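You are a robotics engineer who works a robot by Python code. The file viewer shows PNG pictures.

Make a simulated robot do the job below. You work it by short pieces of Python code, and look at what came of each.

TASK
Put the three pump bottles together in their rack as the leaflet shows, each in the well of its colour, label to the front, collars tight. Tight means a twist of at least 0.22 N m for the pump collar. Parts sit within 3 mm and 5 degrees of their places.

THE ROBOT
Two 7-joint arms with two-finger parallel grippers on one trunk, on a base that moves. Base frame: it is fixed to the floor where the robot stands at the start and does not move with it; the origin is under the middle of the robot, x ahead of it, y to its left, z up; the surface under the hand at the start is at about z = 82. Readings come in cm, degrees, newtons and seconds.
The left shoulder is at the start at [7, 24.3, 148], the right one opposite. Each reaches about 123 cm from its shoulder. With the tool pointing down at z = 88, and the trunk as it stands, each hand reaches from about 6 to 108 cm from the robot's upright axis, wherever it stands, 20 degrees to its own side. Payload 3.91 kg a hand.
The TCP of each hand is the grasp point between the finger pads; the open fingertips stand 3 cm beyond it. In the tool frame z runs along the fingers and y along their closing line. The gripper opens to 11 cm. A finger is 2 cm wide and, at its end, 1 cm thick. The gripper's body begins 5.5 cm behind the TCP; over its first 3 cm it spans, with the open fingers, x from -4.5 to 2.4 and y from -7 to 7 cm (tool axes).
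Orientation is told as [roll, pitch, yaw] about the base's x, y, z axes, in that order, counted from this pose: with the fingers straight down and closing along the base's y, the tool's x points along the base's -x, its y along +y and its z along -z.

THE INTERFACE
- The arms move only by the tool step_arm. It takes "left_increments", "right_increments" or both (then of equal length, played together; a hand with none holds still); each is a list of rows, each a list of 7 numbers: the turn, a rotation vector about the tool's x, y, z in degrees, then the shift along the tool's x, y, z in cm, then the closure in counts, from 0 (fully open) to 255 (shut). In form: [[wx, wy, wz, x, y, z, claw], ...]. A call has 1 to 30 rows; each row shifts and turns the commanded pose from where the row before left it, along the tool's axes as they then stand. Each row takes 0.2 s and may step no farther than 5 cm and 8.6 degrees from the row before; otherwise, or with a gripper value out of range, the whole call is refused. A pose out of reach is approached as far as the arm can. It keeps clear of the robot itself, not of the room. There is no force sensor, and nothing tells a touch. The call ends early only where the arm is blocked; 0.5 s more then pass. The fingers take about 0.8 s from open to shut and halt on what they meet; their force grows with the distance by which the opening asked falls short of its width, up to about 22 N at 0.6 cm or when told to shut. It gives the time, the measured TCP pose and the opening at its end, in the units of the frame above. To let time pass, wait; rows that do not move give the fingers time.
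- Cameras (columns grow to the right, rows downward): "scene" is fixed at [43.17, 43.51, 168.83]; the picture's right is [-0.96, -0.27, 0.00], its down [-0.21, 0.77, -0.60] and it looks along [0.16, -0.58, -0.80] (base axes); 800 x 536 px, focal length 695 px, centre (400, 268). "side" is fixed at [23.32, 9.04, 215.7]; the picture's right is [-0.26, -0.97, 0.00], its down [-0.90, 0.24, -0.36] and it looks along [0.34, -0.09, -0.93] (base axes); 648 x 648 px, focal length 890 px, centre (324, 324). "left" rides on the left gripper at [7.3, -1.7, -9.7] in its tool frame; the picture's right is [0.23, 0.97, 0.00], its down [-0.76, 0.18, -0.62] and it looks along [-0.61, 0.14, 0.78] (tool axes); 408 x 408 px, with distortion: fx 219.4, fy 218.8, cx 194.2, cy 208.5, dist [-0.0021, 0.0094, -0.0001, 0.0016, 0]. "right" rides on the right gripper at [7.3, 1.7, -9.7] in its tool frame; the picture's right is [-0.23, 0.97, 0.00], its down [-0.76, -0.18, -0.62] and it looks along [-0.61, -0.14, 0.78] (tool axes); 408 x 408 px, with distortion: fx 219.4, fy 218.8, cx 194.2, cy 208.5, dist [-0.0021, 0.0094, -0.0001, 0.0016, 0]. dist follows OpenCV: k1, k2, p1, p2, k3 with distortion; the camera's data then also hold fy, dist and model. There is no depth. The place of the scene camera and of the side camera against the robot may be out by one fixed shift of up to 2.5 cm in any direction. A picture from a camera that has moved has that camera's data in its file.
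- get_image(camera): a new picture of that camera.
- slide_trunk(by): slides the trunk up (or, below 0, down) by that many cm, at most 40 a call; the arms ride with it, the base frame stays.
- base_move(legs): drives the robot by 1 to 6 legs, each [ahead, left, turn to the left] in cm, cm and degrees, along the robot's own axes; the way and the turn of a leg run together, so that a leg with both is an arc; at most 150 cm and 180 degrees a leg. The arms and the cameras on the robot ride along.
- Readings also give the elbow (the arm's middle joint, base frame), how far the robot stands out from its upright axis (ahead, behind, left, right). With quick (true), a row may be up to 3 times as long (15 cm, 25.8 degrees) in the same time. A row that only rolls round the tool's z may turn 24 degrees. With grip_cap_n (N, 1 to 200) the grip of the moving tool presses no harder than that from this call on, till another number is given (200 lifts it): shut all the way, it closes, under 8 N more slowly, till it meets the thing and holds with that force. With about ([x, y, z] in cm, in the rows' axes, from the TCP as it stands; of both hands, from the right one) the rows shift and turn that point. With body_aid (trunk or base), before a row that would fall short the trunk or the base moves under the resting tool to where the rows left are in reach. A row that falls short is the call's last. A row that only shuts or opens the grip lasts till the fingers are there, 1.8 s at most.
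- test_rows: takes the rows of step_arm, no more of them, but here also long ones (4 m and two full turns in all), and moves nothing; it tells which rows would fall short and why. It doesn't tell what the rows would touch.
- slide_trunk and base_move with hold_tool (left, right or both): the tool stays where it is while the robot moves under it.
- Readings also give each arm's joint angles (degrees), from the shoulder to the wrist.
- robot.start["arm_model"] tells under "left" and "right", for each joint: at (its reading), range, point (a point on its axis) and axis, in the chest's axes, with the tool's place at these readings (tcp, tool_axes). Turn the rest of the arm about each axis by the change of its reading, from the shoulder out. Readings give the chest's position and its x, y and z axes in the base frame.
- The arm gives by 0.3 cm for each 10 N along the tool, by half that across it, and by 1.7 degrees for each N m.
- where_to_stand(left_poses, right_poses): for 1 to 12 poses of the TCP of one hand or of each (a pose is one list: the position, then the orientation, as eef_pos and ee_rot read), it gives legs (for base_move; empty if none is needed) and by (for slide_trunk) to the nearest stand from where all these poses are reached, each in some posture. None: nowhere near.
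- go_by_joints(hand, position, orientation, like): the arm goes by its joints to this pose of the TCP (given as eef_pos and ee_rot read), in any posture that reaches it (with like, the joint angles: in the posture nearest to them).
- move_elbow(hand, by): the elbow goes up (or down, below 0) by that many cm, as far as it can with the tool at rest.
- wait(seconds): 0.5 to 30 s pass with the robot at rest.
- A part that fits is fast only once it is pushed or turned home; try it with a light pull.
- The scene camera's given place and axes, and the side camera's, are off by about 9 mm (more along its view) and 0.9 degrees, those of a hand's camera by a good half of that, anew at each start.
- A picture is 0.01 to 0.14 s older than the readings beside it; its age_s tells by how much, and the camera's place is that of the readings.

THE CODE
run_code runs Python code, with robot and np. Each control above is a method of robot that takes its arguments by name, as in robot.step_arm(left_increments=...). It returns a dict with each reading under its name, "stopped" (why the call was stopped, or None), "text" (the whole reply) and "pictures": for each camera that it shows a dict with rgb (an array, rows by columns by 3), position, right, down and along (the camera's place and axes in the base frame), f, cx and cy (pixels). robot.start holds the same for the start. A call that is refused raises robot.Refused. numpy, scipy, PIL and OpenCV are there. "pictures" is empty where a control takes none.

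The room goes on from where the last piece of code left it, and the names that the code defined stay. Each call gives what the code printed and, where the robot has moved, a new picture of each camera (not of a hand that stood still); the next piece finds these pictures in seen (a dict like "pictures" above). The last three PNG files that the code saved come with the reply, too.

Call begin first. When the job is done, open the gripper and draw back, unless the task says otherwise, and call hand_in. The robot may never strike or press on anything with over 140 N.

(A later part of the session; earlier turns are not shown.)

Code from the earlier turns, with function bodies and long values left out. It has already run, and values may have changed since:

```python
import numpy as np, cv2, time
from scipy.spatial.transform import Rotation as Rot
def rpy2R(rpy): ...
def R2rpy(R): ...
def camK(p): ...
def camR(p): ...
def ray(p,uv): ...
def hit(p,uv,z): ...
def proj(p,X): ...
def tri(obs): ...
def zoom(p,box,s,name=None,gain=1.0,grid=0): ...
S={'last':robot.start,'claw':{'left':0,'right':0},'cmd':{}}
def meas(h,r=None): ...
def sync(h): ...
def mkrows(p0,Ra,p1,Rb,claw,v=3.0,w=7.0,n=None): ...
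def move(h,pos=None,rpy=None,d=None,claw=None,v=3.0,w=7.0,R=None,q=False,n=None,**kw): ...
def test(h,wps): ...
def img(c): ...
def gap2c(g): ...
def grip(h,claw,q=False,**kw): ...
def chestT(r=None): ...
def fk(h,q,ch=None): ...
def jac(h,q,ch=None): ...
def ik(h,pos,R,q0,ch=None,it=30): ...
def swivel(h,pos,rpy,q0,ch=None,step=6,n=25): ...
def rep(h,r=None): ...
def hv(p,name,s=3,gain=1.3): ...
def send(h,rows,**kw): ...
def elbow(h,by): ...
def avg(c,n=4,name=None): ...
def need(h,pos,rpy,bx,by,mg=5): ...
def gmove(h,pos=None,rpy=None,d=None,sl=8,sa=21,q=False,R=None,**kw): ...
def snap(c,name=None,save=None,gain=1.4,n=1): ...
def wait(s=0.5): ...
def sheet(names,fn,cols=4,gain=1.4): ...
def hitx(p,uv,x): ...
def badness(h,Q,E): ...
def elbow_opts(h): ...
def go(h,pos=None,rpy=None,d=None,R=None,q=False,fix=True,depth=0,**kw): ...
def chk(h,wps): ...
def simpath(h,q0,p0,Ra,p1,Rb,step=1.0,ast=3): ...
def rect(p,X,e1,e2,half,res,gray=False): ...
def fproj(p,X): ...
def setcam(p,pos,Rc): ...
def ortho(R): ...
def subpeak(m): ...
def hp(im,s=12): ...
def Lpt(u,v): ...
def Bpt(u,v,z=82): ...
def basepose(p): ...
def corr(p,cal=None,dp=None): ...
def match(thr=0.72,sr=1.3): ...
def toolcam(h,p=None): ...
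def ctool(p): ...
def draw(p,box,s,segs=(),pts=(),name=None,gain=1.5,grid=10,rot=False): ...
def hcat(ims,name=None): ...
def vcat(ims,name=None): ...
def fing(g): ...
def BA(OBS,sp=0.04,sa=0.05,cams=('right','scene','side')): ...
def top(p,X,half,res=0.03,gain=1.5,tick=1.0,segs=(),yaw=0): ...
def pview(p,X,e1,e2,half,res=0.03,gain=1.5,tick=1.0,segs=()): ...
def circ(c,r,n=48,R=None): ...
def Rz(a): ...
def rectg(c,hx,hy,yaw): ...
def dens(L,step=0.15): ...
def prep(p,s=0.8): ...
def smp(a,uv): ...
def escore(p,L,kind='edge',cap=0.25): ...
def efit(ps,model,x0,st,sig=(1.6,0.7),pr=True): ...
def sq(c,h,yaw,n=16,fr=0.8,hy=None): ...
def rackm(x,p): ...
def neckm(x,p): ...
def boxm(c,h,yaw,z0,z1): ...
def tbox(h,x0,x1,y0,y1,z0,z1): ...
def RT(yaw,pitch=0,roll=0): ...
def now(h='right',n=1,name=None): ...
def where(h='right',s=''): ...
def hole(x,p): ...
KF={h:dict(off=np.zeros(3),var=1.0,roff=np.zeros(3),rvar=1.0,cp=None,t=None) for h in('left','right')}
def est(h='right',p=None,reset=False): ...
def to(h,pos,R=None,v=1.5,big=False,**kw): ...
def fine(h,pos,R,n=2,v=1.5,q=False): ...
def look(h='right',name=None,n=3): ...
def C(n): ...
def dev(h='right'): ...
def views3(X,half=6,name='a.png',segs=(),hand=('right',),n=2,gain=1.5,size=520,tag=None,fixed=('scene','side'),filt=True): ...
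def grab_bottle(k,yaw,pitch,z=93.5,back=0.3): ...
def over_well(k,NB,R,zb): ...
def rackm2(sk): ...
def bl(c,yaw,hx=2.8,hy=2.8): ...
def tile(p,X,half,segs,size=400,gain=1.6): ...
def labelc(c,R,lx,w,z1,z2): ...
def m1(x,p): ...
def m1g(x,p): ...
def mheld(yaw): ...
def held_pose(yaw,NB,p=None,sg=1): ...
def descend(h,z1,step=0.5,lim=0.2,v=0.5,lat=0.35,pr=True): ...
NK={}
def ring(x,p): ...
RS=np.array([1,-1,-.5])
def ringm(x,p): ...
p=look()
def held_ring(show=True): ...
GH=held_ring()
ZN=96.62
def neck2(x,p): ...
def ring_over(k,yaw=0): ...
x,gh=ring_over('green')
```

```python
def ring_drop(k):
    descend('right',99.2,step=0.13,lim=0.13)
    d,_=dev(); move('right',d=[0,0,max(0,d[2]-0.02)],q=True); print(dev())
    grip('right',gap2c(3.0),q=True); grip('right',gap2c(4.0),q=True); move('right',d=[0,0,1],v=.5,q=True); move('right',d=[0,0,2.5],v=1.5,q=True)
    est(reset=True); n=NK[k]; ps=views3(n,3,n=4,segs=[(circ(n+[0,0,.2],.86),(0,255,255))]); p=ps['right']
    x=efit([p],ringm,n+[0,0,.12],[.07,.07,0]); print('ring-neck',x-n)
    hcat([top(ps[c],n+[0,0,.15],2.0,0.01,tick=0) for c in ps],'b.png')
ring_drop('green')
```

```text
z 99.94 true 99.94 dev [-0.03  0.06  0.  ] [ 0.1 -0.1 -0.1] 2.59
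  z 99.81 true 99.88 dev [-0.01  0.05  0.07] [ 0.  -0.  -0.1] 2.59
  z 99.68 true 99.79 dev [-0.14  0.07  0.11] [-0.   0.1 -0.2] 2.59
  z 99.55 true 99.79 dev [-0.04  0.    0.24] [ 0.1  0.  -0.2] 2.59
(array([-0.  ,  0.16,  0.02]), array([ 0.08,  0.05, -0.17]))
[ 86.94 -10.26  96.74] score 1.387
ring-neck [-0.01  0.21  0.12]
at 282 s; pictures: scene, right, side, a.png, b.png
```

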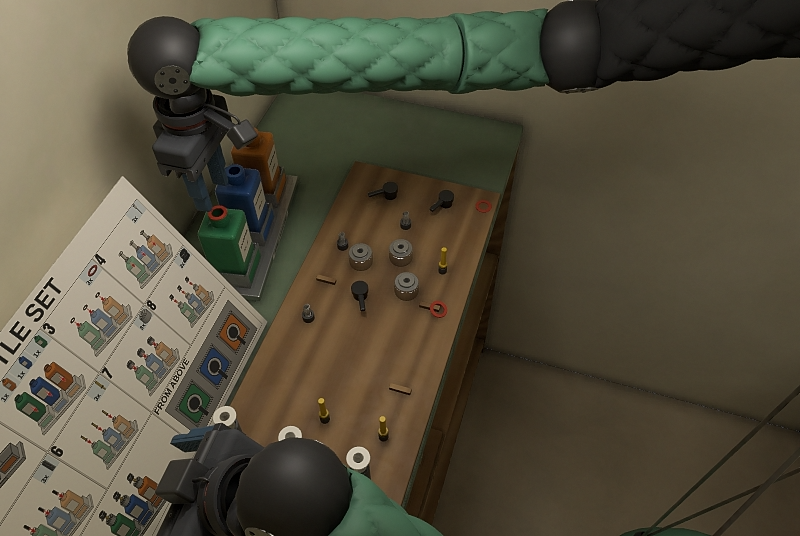

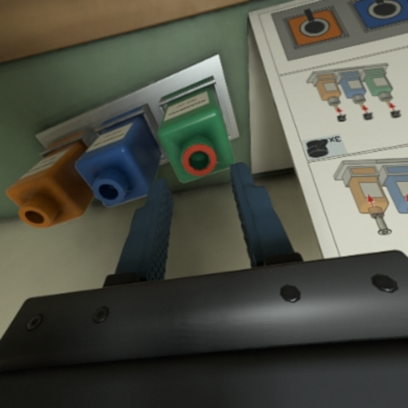

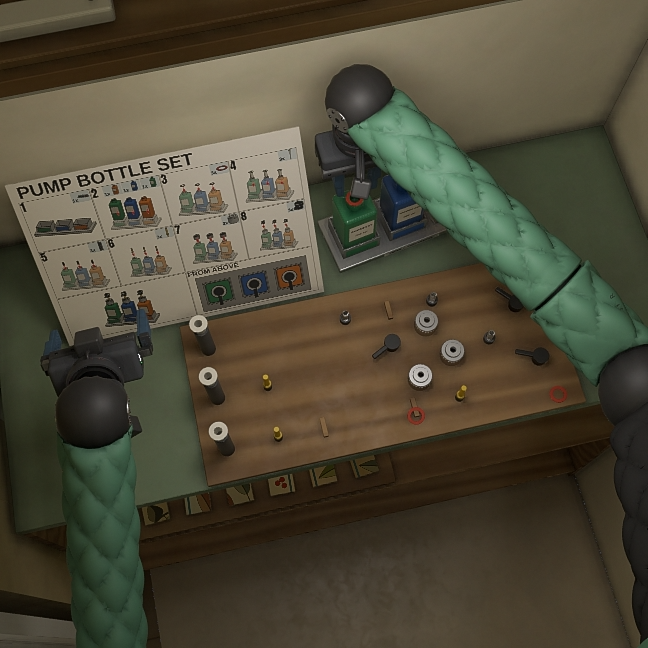

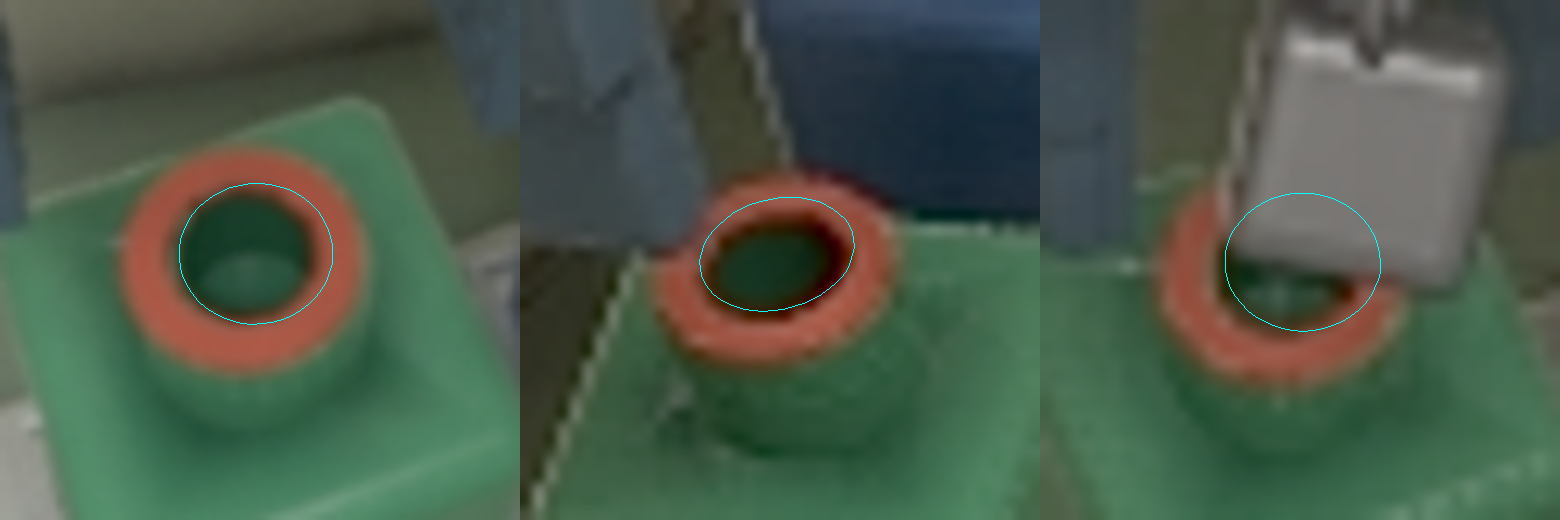

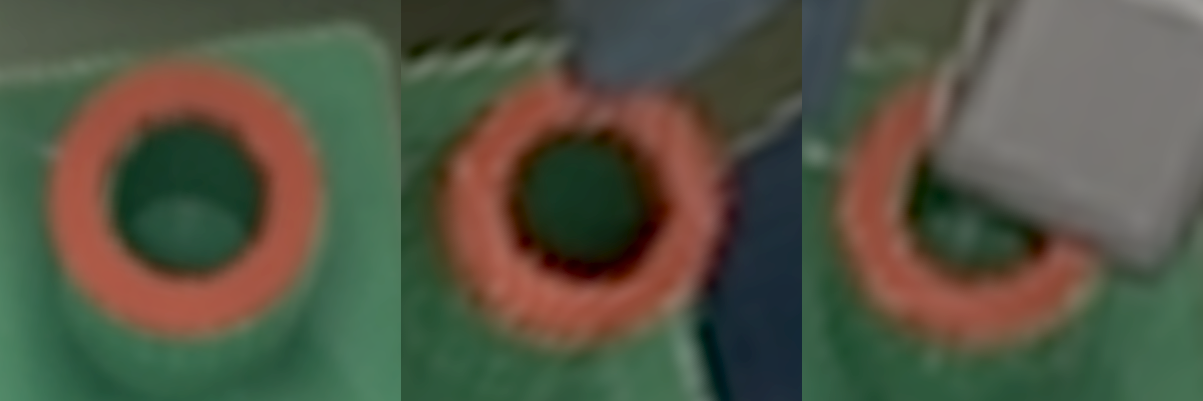

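```python
s2=C('side2'); G2=hit(s2,(415.7,415.7),83.4); G3=hit(s2,(558.5,395),83.15); print(G2,G3)
go('right',[72,-10,102],[0,-10,0]); go('right',[58,-11,95],[0,-15,0])
go('right',[G2[0]-1,G2[1],90],[0,-25,0]); est(); look('right','g2a')
go('right',[G2[0],G2[1]-1,91.5],[0,-15,50]); est(); look('right','g2b')
go('right',[G2[0],G2[1]+1,91],[0,-15,-50]); est(); look('right','g2c')
go('right',[G2[0],G2[1],90],[0,0,0]); est(); look('right','g2d')
vs=[C(n) for n in['g2a','g2b','g2c','g2d']]
def ringt(z,p):
    R=Rot.from_euler('yx',z[3:5],degrees=True).as_matrix(); return [(circ(z[:3],1.32,R=R),tuple(-RS)),(circ(z[:3],.86,R=R),tuple(RS))]
z=efit(vs,ringt,[*G2,-10,0],[.1,.1,.1,4,4],sig=(2.2,1.4,.7))
hcat([tile(p,z[:3],3,[L for L,k in ringt(z,p)][:1]) for p in vs],'a.png')
```

```text
[ 55.05 -11.6   83.4 ] [ 52.67 -33.88  83.15]
t=283.2 right pos [ 71.6  -10.02 102.23] rot [  0.5 -10.1   0.2] gap 4.01 | err [-0.4  -0.02  0.23] [ 0.5 -0.1  0.3] | j [33, 35, -43, 105, 42, -96, 43] elb [31, -42, 112]
t=286.0 right pos [ 57.5  -11.23  95.16] rot [  0.6 -15.2   0.3] gap 4.01 | err [-0.5  -0.23  0.16] [ 0.6 -0.2  0.5] | j [10, 34, -31, 119, 26, -93, 40] elb [14, -42, 104]
t=288.0 right pos [ 53.62 -11.66  90.17] rot [  0.7 -25.2   0.2] gap 4.01 | err [-0.43 -0.06  0.17] [ 0.6 -0.2  0.5] | j [-1, 35, -30, 121, 14, -80, 40] elb [6, -43, 102]
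t=291.2 right pos [ 54.66 -12.8   91.61] rot [  0.1 -15.   50.2] gap 4.01 | err [-0.39 -0.2   0.11] [0.1 0.1 0.2] | j [4, 36, -26, 117, 38, -86, -14] elb [10, -44, 104]
t=295.2 right pos [ 54.81 -10.57  91.12] rot [  0.2 -14.9 -49.8] gap 4.01 | err [-0.24  0.03  0.12] [ 0.2 -0.1  0.3] | j [-2, 7, -12, 116, -7, -105, 60] elb [5, -19, 94]
t=297.7 right pos [ 54.69 -11.64  90.13] rot [ 0.3 -0.1  0. ] gap 4.01 | err [-0.36 -0.04  0.13] [ 0.3 -0.1  0. ] | j [3, 19, -17, 113, 20, -108, 24] elb [9, -30, 97]
[ 54.86 -11.59  83.35 -14.35  -2.78] score 0.813
at 298 s; pictures: scene, right, side, a.png
```

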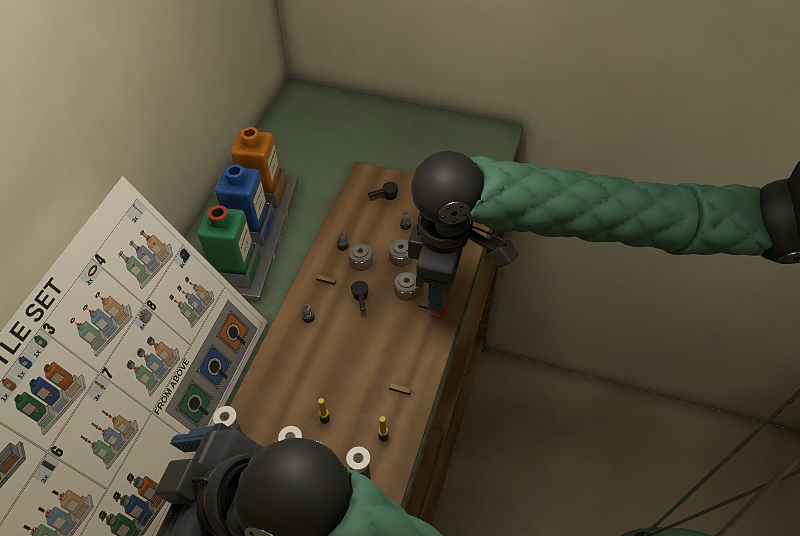

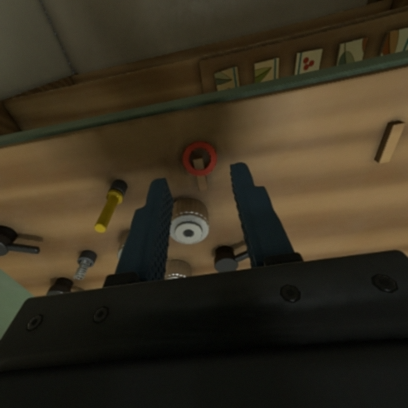

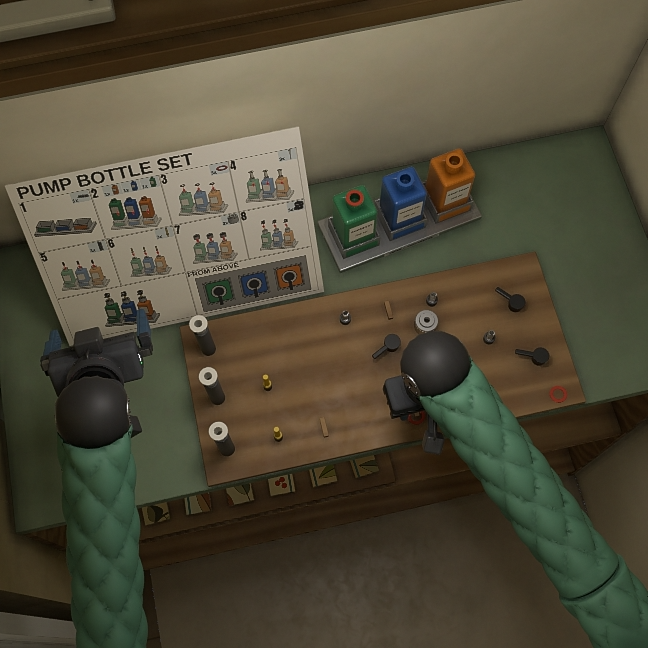

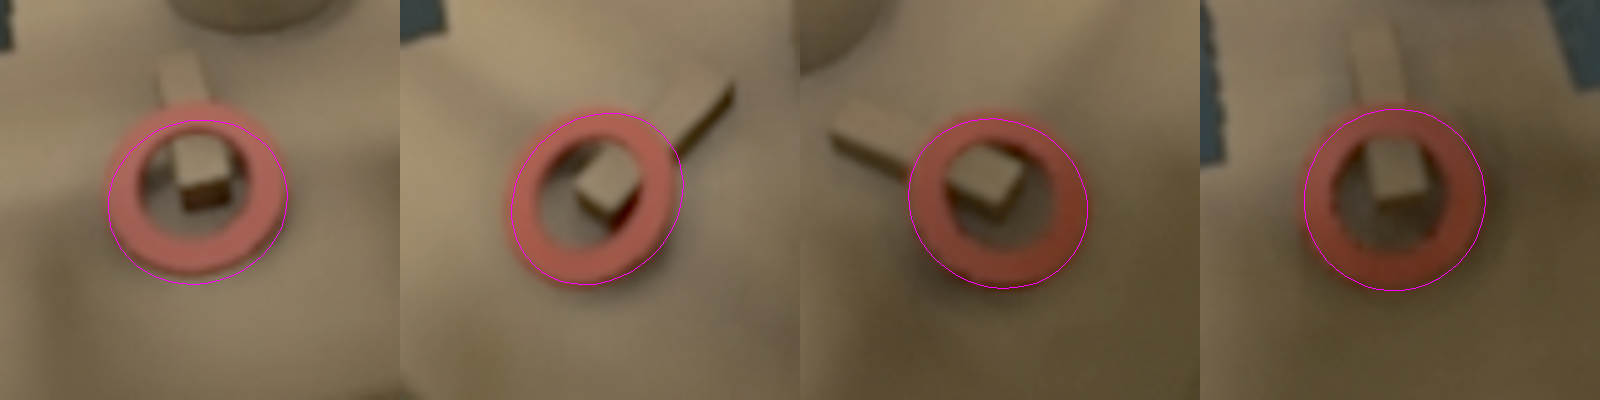

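```python
for p in vs: efit([p],ringt,z,[.1,.1,0,3,3])
tl=-12; R=RT(0,tl); nrm=-R[:,2]
c=np.array([54.87,-11.58,83.42])
grip('right',gap2c(3.6),q=True)
to('right',c+nrm*4.5,R,big=True); fine('right',c+nrm*4.2,R)
p=look(); z=efit([p],ringt,[*c,tl,0],[.1,.1,0,0,0]); c=z[:3]
fine('right',c+nrm*2.88+[0,0,.45],R)
descend('right',85.8,step=0.12,lim=0.14)
d,_=dev(); move('right',d=[0,0,max(0,d[2])],q=True); print(dev(),'tip centre',S['cmd']['right'][0]+KF['right']['off']-nrm*3,c)
ps=views3(c,4,filt=False)
```

```text
[ 55.02 -11.66  83.35 -21.75  -2.96] score 0.785
[ 54.79 -11.61  83.35 -17.03  -1.86] score 0.987
[ 54.86 -11.56  83.35 -16.39  -5.94] score 0.967
[ 54.84 -11.61  83.35 -31.72   0.12] score 0.885
fine tool [ 54.   -11.6   87.47] [ -0.11 -11.94   0.  ] err [ 0.01 -0.02 -0.05] [-0.11  0.06 -0.02] off [-0.3  -0.09  0.07] j [-3, 20, -18, 115, 14, -94, 24] elb [  5. -31.  97.]
[ 54.81 -11.56  83.42 -12.     0.  ] score 0.752
fine tool [ 54.21 -11.56  86.7 ] [  0.01 -12.19  -0.07] err [-0.   -0.    0.01] [ 0.01 -0.19 -0.07] off [-0.3  -0.09  0.09] j [-3, 20, -18, 114, 14, -93, 24] elb [  4. -31.  97.]
  z 86.58 true 86.62 dev [-0.02  0.04  0.04] [-0.  -0.2  0.1] 3.59
  z 86.46 true 86.46 dev [-0.02  0.02  0.01] [ 0.  -0.1  0.1] 3.59
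  z 86.34 true 86.11 dev [ 0.   -0.14 -0.23] [-0.1 -0.1  0. ] 3.59
  z 86.22 true 86.13 dev [-0.03 -0.1  -0.09] [-0.  -0.1  0.1] 3.59
  z 86.10 true 86.12 dev [-0.05 -0.1   0.02] [-0.  -0.1  0.1] 3.59
  z 85.98 true 86.16 dev [-0.01 -0.1   0.18] [-0.   0.4 -0. ] 3.58
(array([ 0.01, -0.09,  0.  ]), array([-0.02,  0.39, -0.04])) tip centre [ 54.83 -11.56  83.22] [ 54.81 -11.56  83.42]
at 305 s; pictures: scene, right, side, a.png
```

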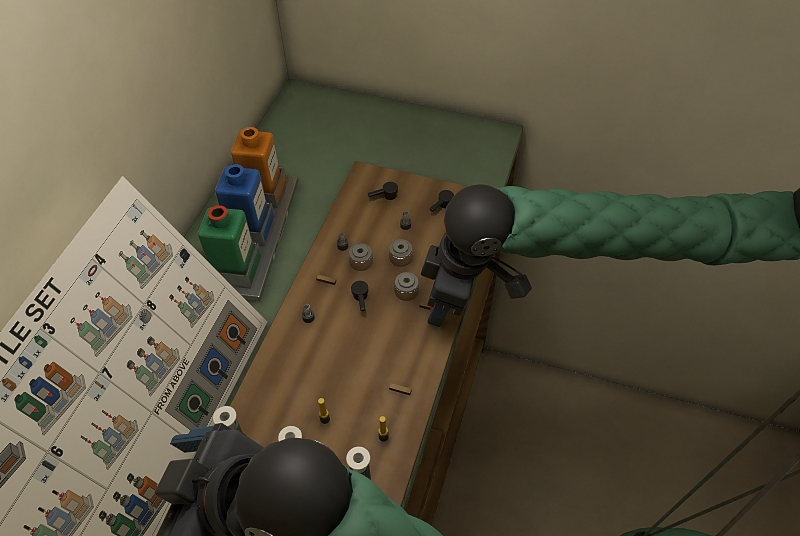

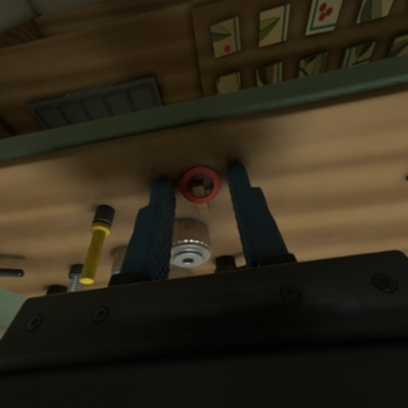

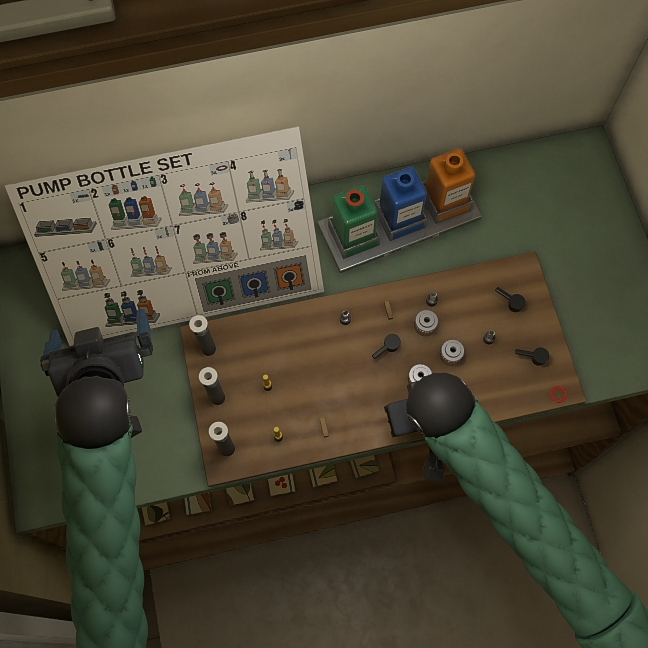

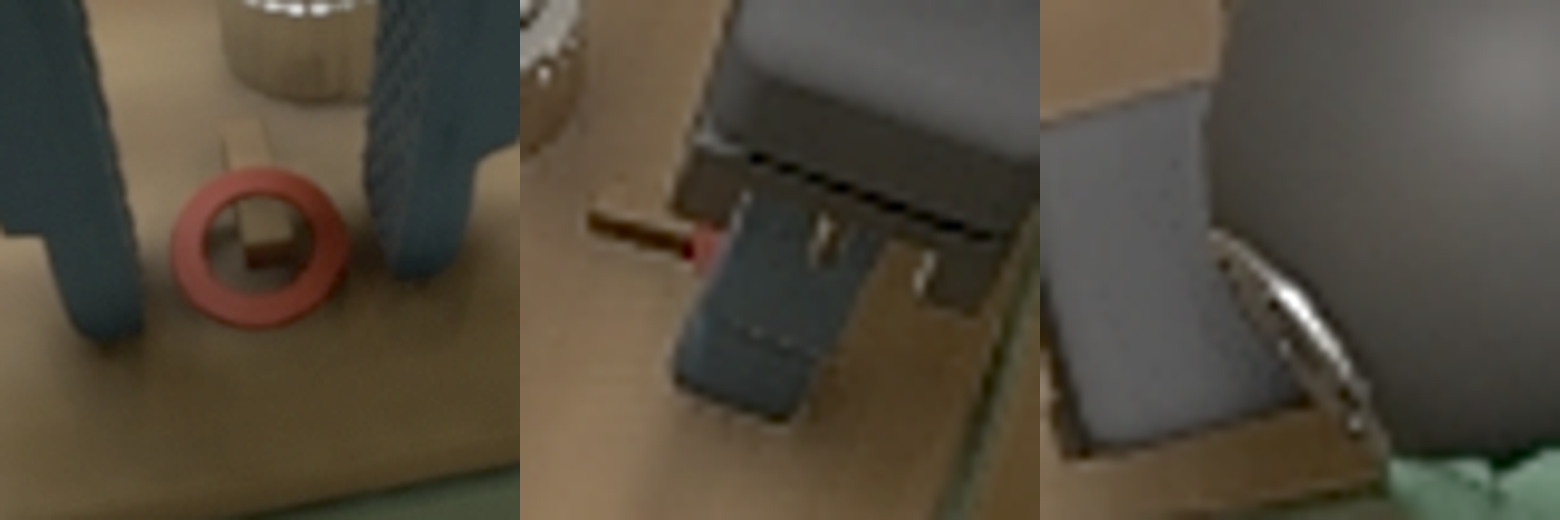

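```python
move('right',d=[0,0,0.05],q=True)
grip('right',255,grip_cap_n=7); wait(0.5); print(S['last']['right_finger_gap'])
move('right',d=[0,0,1.0],v=.5,q=True); move('right',d=[0,0,3],v=1.5)
GH=held_ring(); print(GH)
go('right',[60,-12,95],[0,-12,0],q=True); go('right',[74,-18,102],[0,0,0])
GH=held_ring()
ps=views3(est()[0]-[0,0,3],3,name='b.png')
```

```text
t=306.6 right pos [ 54.25 -11.61  86.09] rot [  0.3 -11.9  -0.1] gap 2.63 | err [-0.26 -0.14 -0.02] [ 0.5 -0.1  0.1] | j [-3, 20, -18, 114, 14, -92, 24] elb [5, -31, 97]
2.63
t=308.7 right pos [ 54.34 -11.58  90.29] rot [  0.3 -11.9  -0.1] gap 2.63 | err [-0.17 -0.11  0.18] [ 0.5 -0.1  0.1] | j [-2, 20, -17, 117, 15, -97, 24] elb [5, -31, 97]
[ 0.1  -0.01 -2.88] score 1.291
[ 0.1  -0.01 -2.88 -8.8   0.  ] score 1.468
[-0.1  -0.01  2.88]
t=313.0 right pos [ 73.53 -18.23 102.21] rot [ 0.5 -0.2  0.1] gap 2.63 | err [-0.47 -0.23  0.21] [ 0.5 -0.2  0.1] | j [31, 33, -31, 98, 44, -106, 32] elb [30, -41, 110]
[ 0.14 -0.02 -2.88] score 1.472
[  0.13  -0.02  -2.88 -10.1    0.  ] score 1.615
at 313 s; pictures: scene, right, side, a.png, b.png
```

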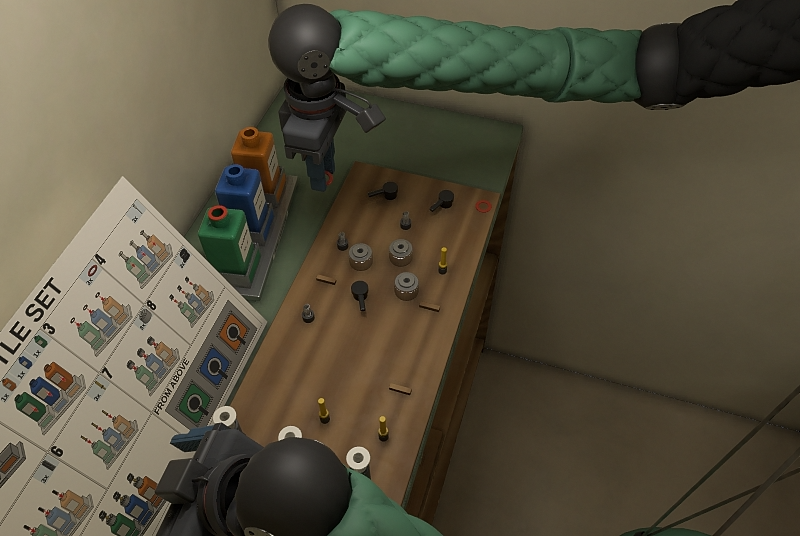

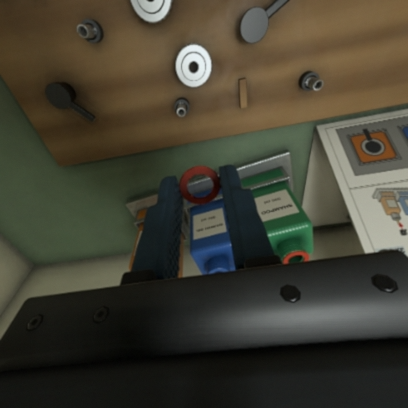

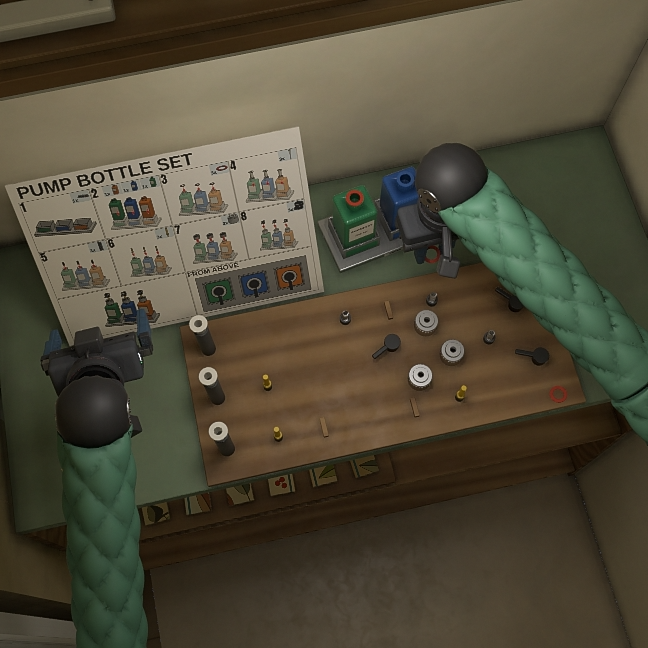

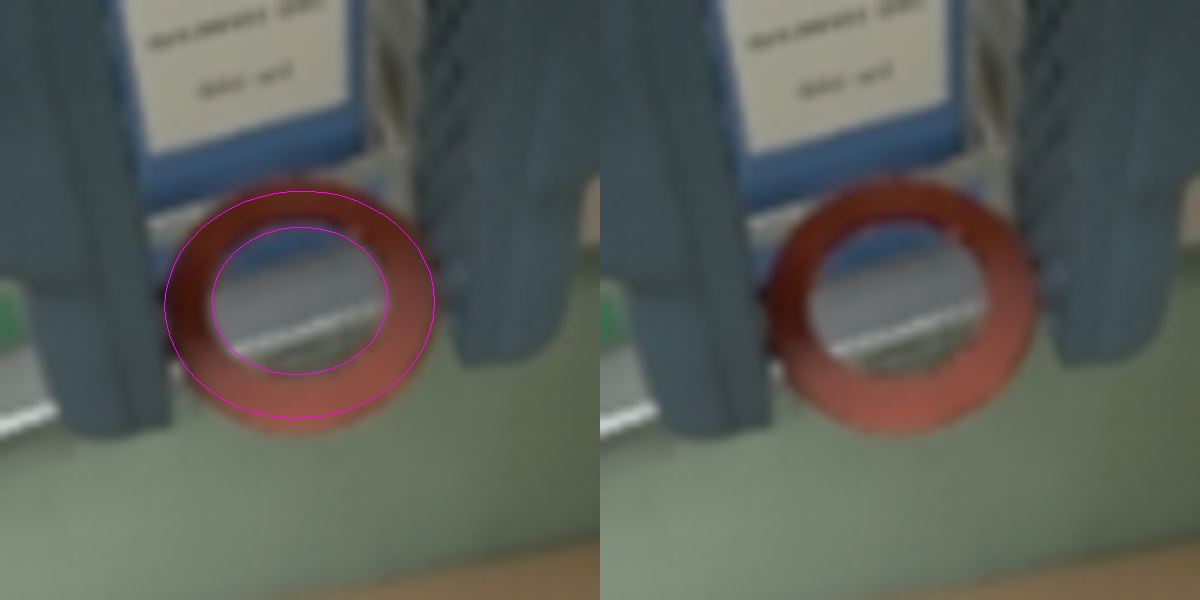

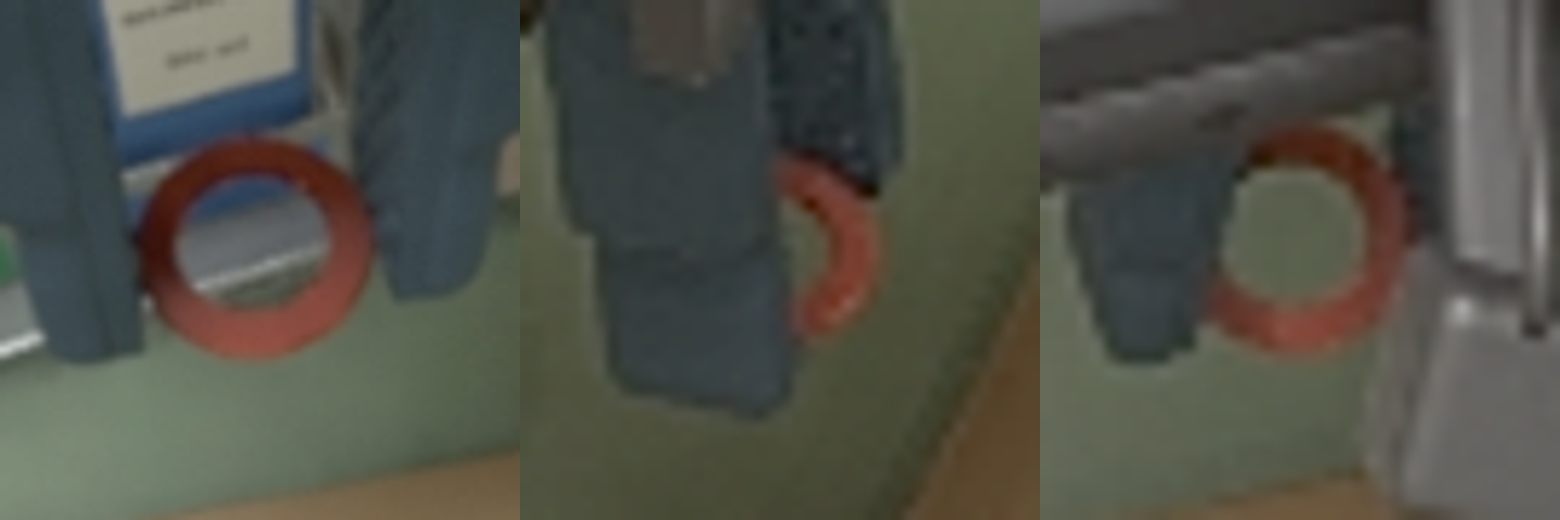

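```python
x,gh=ring_over('blue')
descend('right',99.3,step=0.13,lim=0.15)
d,_=dev(); move('right',d=[0,0,max(0,d[2]-0.02)],q=True); print(dev())
gh=held_ring(False)
ps=views3(x,2.6,n=4,filt=False)
hcat([top(ps[c],x+[0,0,.15],2.2,0.01,tick=.5) for c in ps],'b.png')
```

```text
fine tool [ 87.96 -18.7  103.12] [-0.01  0.02  0.06] err [-0.06  0.04  0.02] [-0.01  0.02  0.06] off [-0.35 -0.28  0.08] j [45, 26, -34, 74, 42, -102, 22] elb [ 40. -35. 115.]
[ 0.17 -0.02 -2.88] score 1.376
[  0.09  -0.01  -2.88 -14.69   0.  ] score 1.478
ring in hand [-0.17 -0.02  2.88]
[ 88.18 -18.87  96.62] score 0.593
neck [ 0.01 -0.11  0.02]
fine tool [ 88.04 -18.8  100.08] [-0.03  0.04  0.07] err [ 0.03  0.02 -0.02] [-0.03  0.04  0.07] off [-0.3  -0.13  0.09] j [44, 25, -35, 72, 41, -100, 21] elb [ 40. -34. 114.]
  z 99.95 true 100.09 dev [-0.06  0.1   0.14] [-0.2 -0.  -0. ] 2.63
  z 99.82 true 99.86 dev [-0.04 -0.05  0.04] [-0.  0.  0.] 2.63
  z 99.69 true 99.68 dev [-0.05  0.1  -0.01] [-0.1 -0.  -0. ] 2.63
  z 99.56 true 99.65 dev [-0.04  0.08  0.09] [-0.  -0.1 -0. ] 2.63
  z 99.43 true 99.65 dev [-0.03  0.07  0.22] [-0.1 -0.1 -0. ] 2.63
(array([0.03, 0.05, 0.17]), array([-0.11, -0.04, -0.04]))
[ 0.16 -0.05 -2.88] score 1.226
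[  0.05   0.    -2.88 -13.     0.  ] score 1.287
at 322 s; pictures: scene, right, side, a.png, b.png
```

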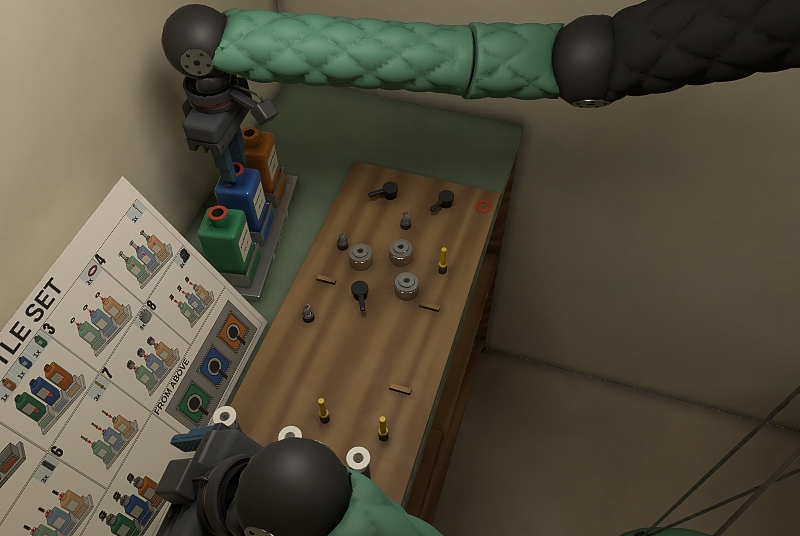

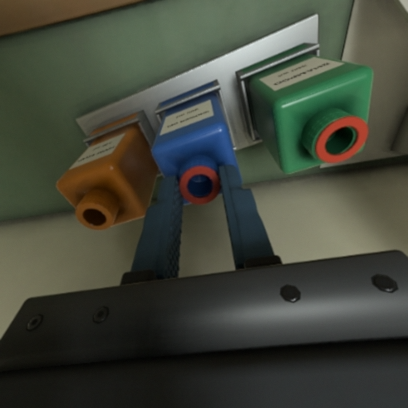

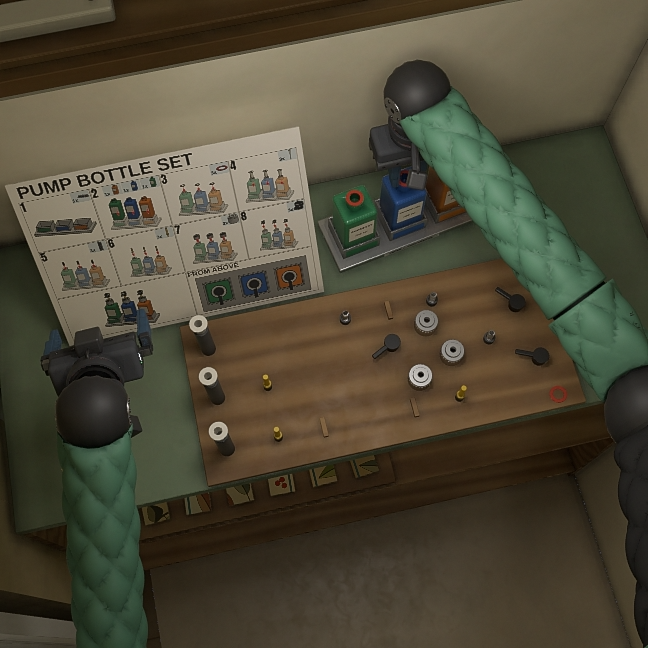

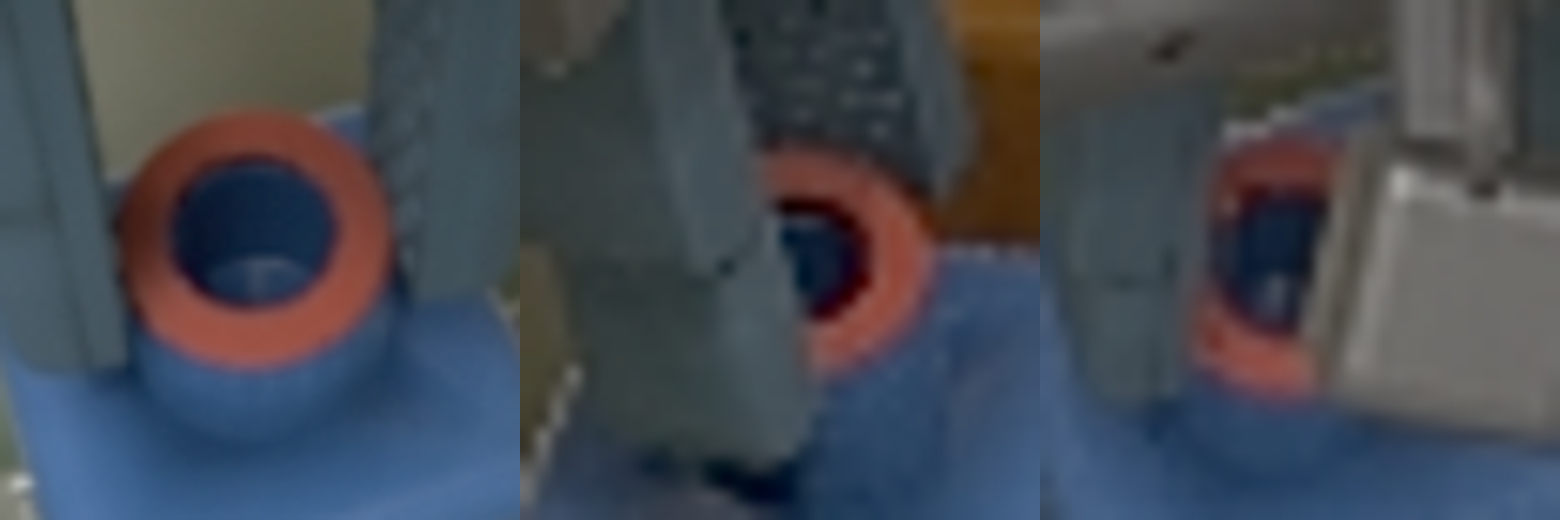

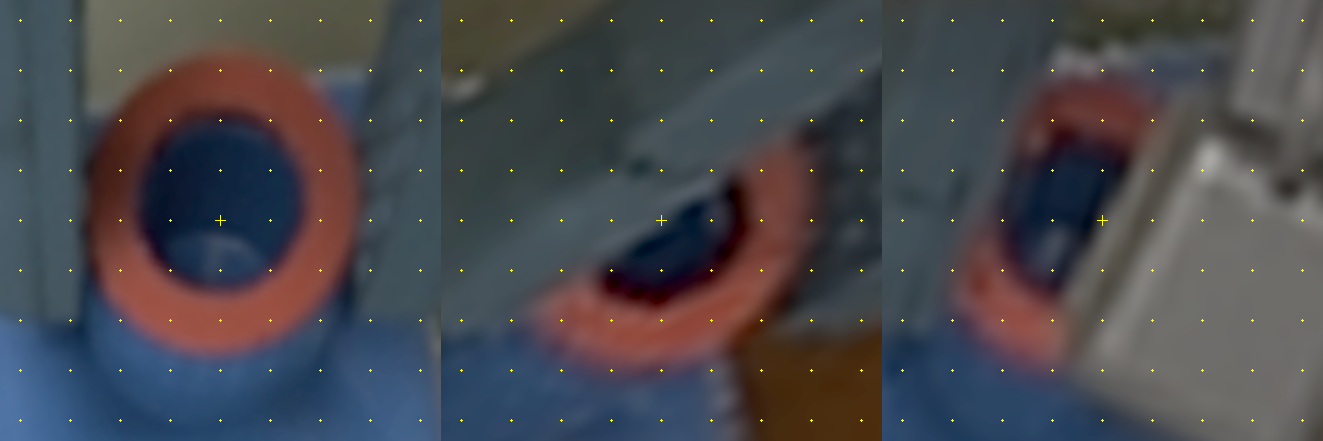

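```python
move('right',d=[0,0,0.25],q=True); move('right',d=[0.17,0,0],q=True); move('right',d=[0,0,-0.3],q=True); print(dev())
p=C(snap('right',n=4)); a1=top(p,x+[0,0,.15],2.2,0.01,tick=.5)
grip('right',gap2c(3.0),q=True); grip('right',gap2c(4.0),q=True); move('right',d=[0,0,1],v=.5,q=True); move('right',d=[0,0,2.5],v=1.5,q=True)
est(reset=True); n=NK['blue']; ps=views3(n,3,n=4)
print(efit([ps['right']],ringm,n+[0,0,.12],[.07,.07,0])-n)
hcat([a1]+[top(ps[c],n+[0,0,.15],2.2,0.01,tick=0) for c in('right','scene')],'b.png')
```

```text
(array([-0.09, -0.02,  0.14]), array([ 0.  , -0.12, -0.01]))
[ 88.33 -18.95  96.72] score 1.38
[ 0.16 -0.19  0.12]
at 326 s; pictures: scene, right, side, a.png, b.png
```

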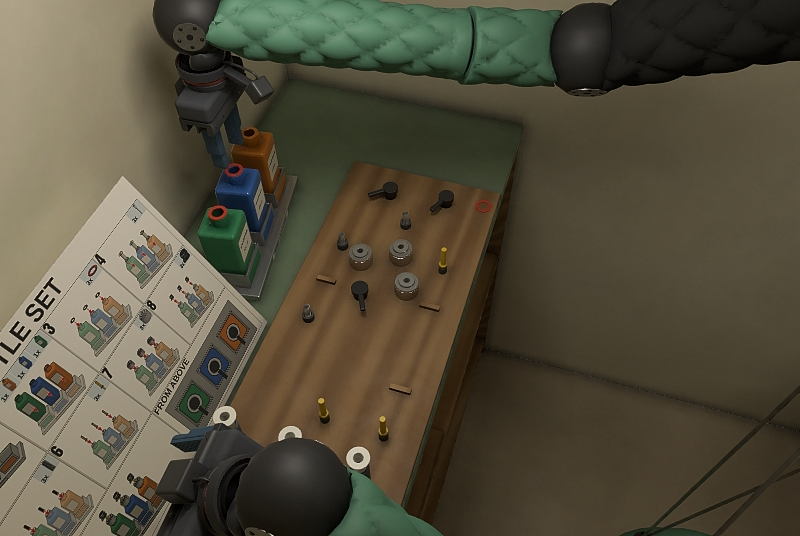

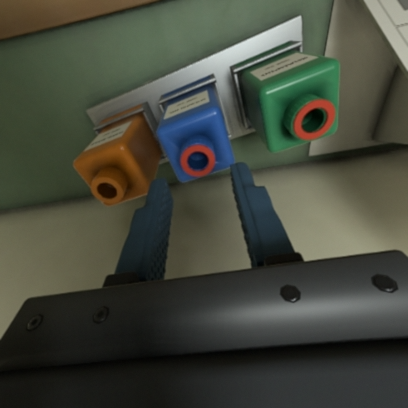

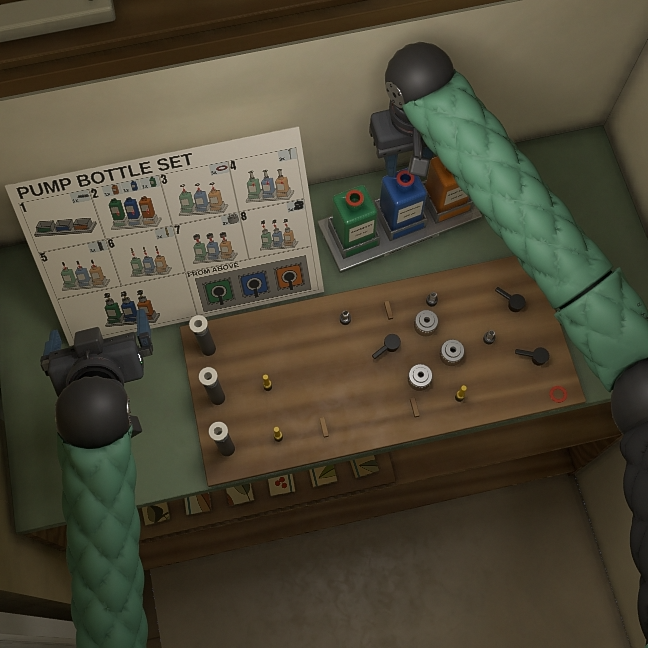

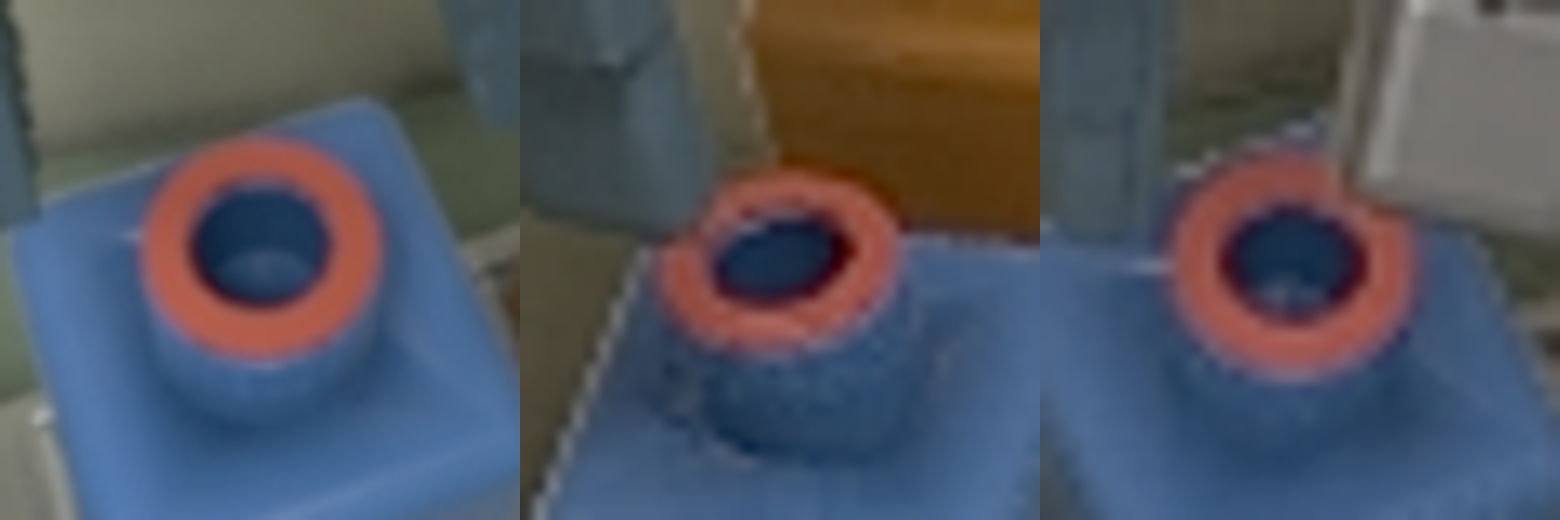

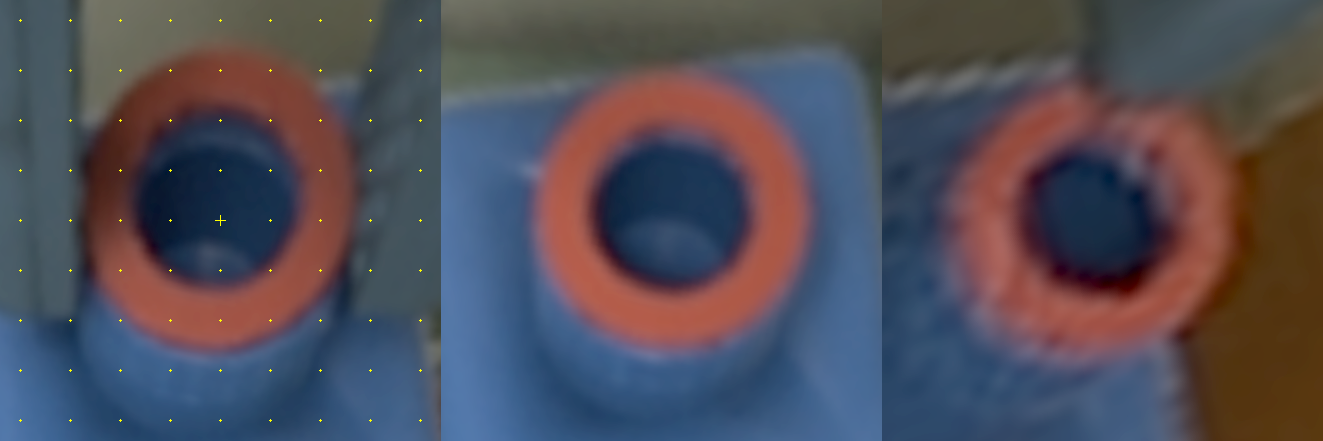

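```python
go('right',[74,-24,101],[0,-12,0],q=True); go('right',[58,-33,94],[0,-15,0],q=True)
go('right',[G3[0],G3[1],89.5],[0,-5,0],claw=gap2c(3.6)); go('right',[G3[0],G3[1],88],[0,0,0])
fine('right',[G3[0],G3[1],87.8],RT(0))
p=look(); x=efit([p],ringm,[*G3[:2],83.12],[.1,.1,0],sig=(2.2,1.4,.7))
fine('right',[x[0],x[1],86.7],RT(0))
p=look(); x=efit([p],ringm,x,[.05,.05,0]); fine('right',[x[0],x[1],86.45],RT(0))
descend('right',85.4,step=0.13,lim=0.16)
d,_=dev(); move('right',d=[0,0,max(0,d[2])],q=True); print(dev())
ps=views3(x,4,filt=False)
```

```text
t=333.1 right pos [ 52.2  -33.96  89.45] rot [ 0.1 -5.   0.1] gap 3.62 | err [-0.47 -0.08 -0.05] [0.1 0.  0.1] | j [-8, 32, 0, 112, 32, -96, 12] elb [1, -42, 102]
t=333.8 right pos [ 52.32 -33.91  88.08] rot [0.6 0.1 0.2] gap 3.62 | err [-0.35 -0.03  0.08] [0.6 0.1 0.2] | j [-6, 32, -2, 109, 33, -100, 12] elb [3, -42, 102]
fine tool [ 52.64 -33.94  87.83] [0.13 0.05 0.13] err [-0.04 -0.06  0.03] [0.13 0.05 0.13] off [-0.36 -0.11  0.08] j [-5, 32, -2, 109, 32, -99, 12] elb [  3. -42. 102.]
[ 52.38 -33.98  83.12] score 1.087
fine tool [ 52.4  -34.02  86.68] [-0.16 -0.03  0.14] err [ 0.02 -0.04 -0.02] [-0.16 -0.03  0.14] off [-0.31 -0.17  0.06] j [-6, 32, -2, 108, 31, -98, 11] elb [  3. -42. 102.]
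[ 52.42 -34.05  83.12] score 1.117
fine tool [ 52.42 -34.03  86.48] [ 0.22 -0.08 -0.15] err [-0.    0.02  0.03] [ 0.22 -0.08 -0.15] off [-0.3  -0.15  0.04] j [-6, 32, -2, 108, 32, -98, 11] elb [  3. -42. 102.]
  z 86.35 true 86.52 dev [ 0.08 -0.04  0.17] [ 0.1 -0.1 -0.1] 3.62
(array([-0.03, -0.11, -0.01]), array([ 0.01, -0.16, -0.06]))
at 338 s; pictures: scene, right, side, a.png
```

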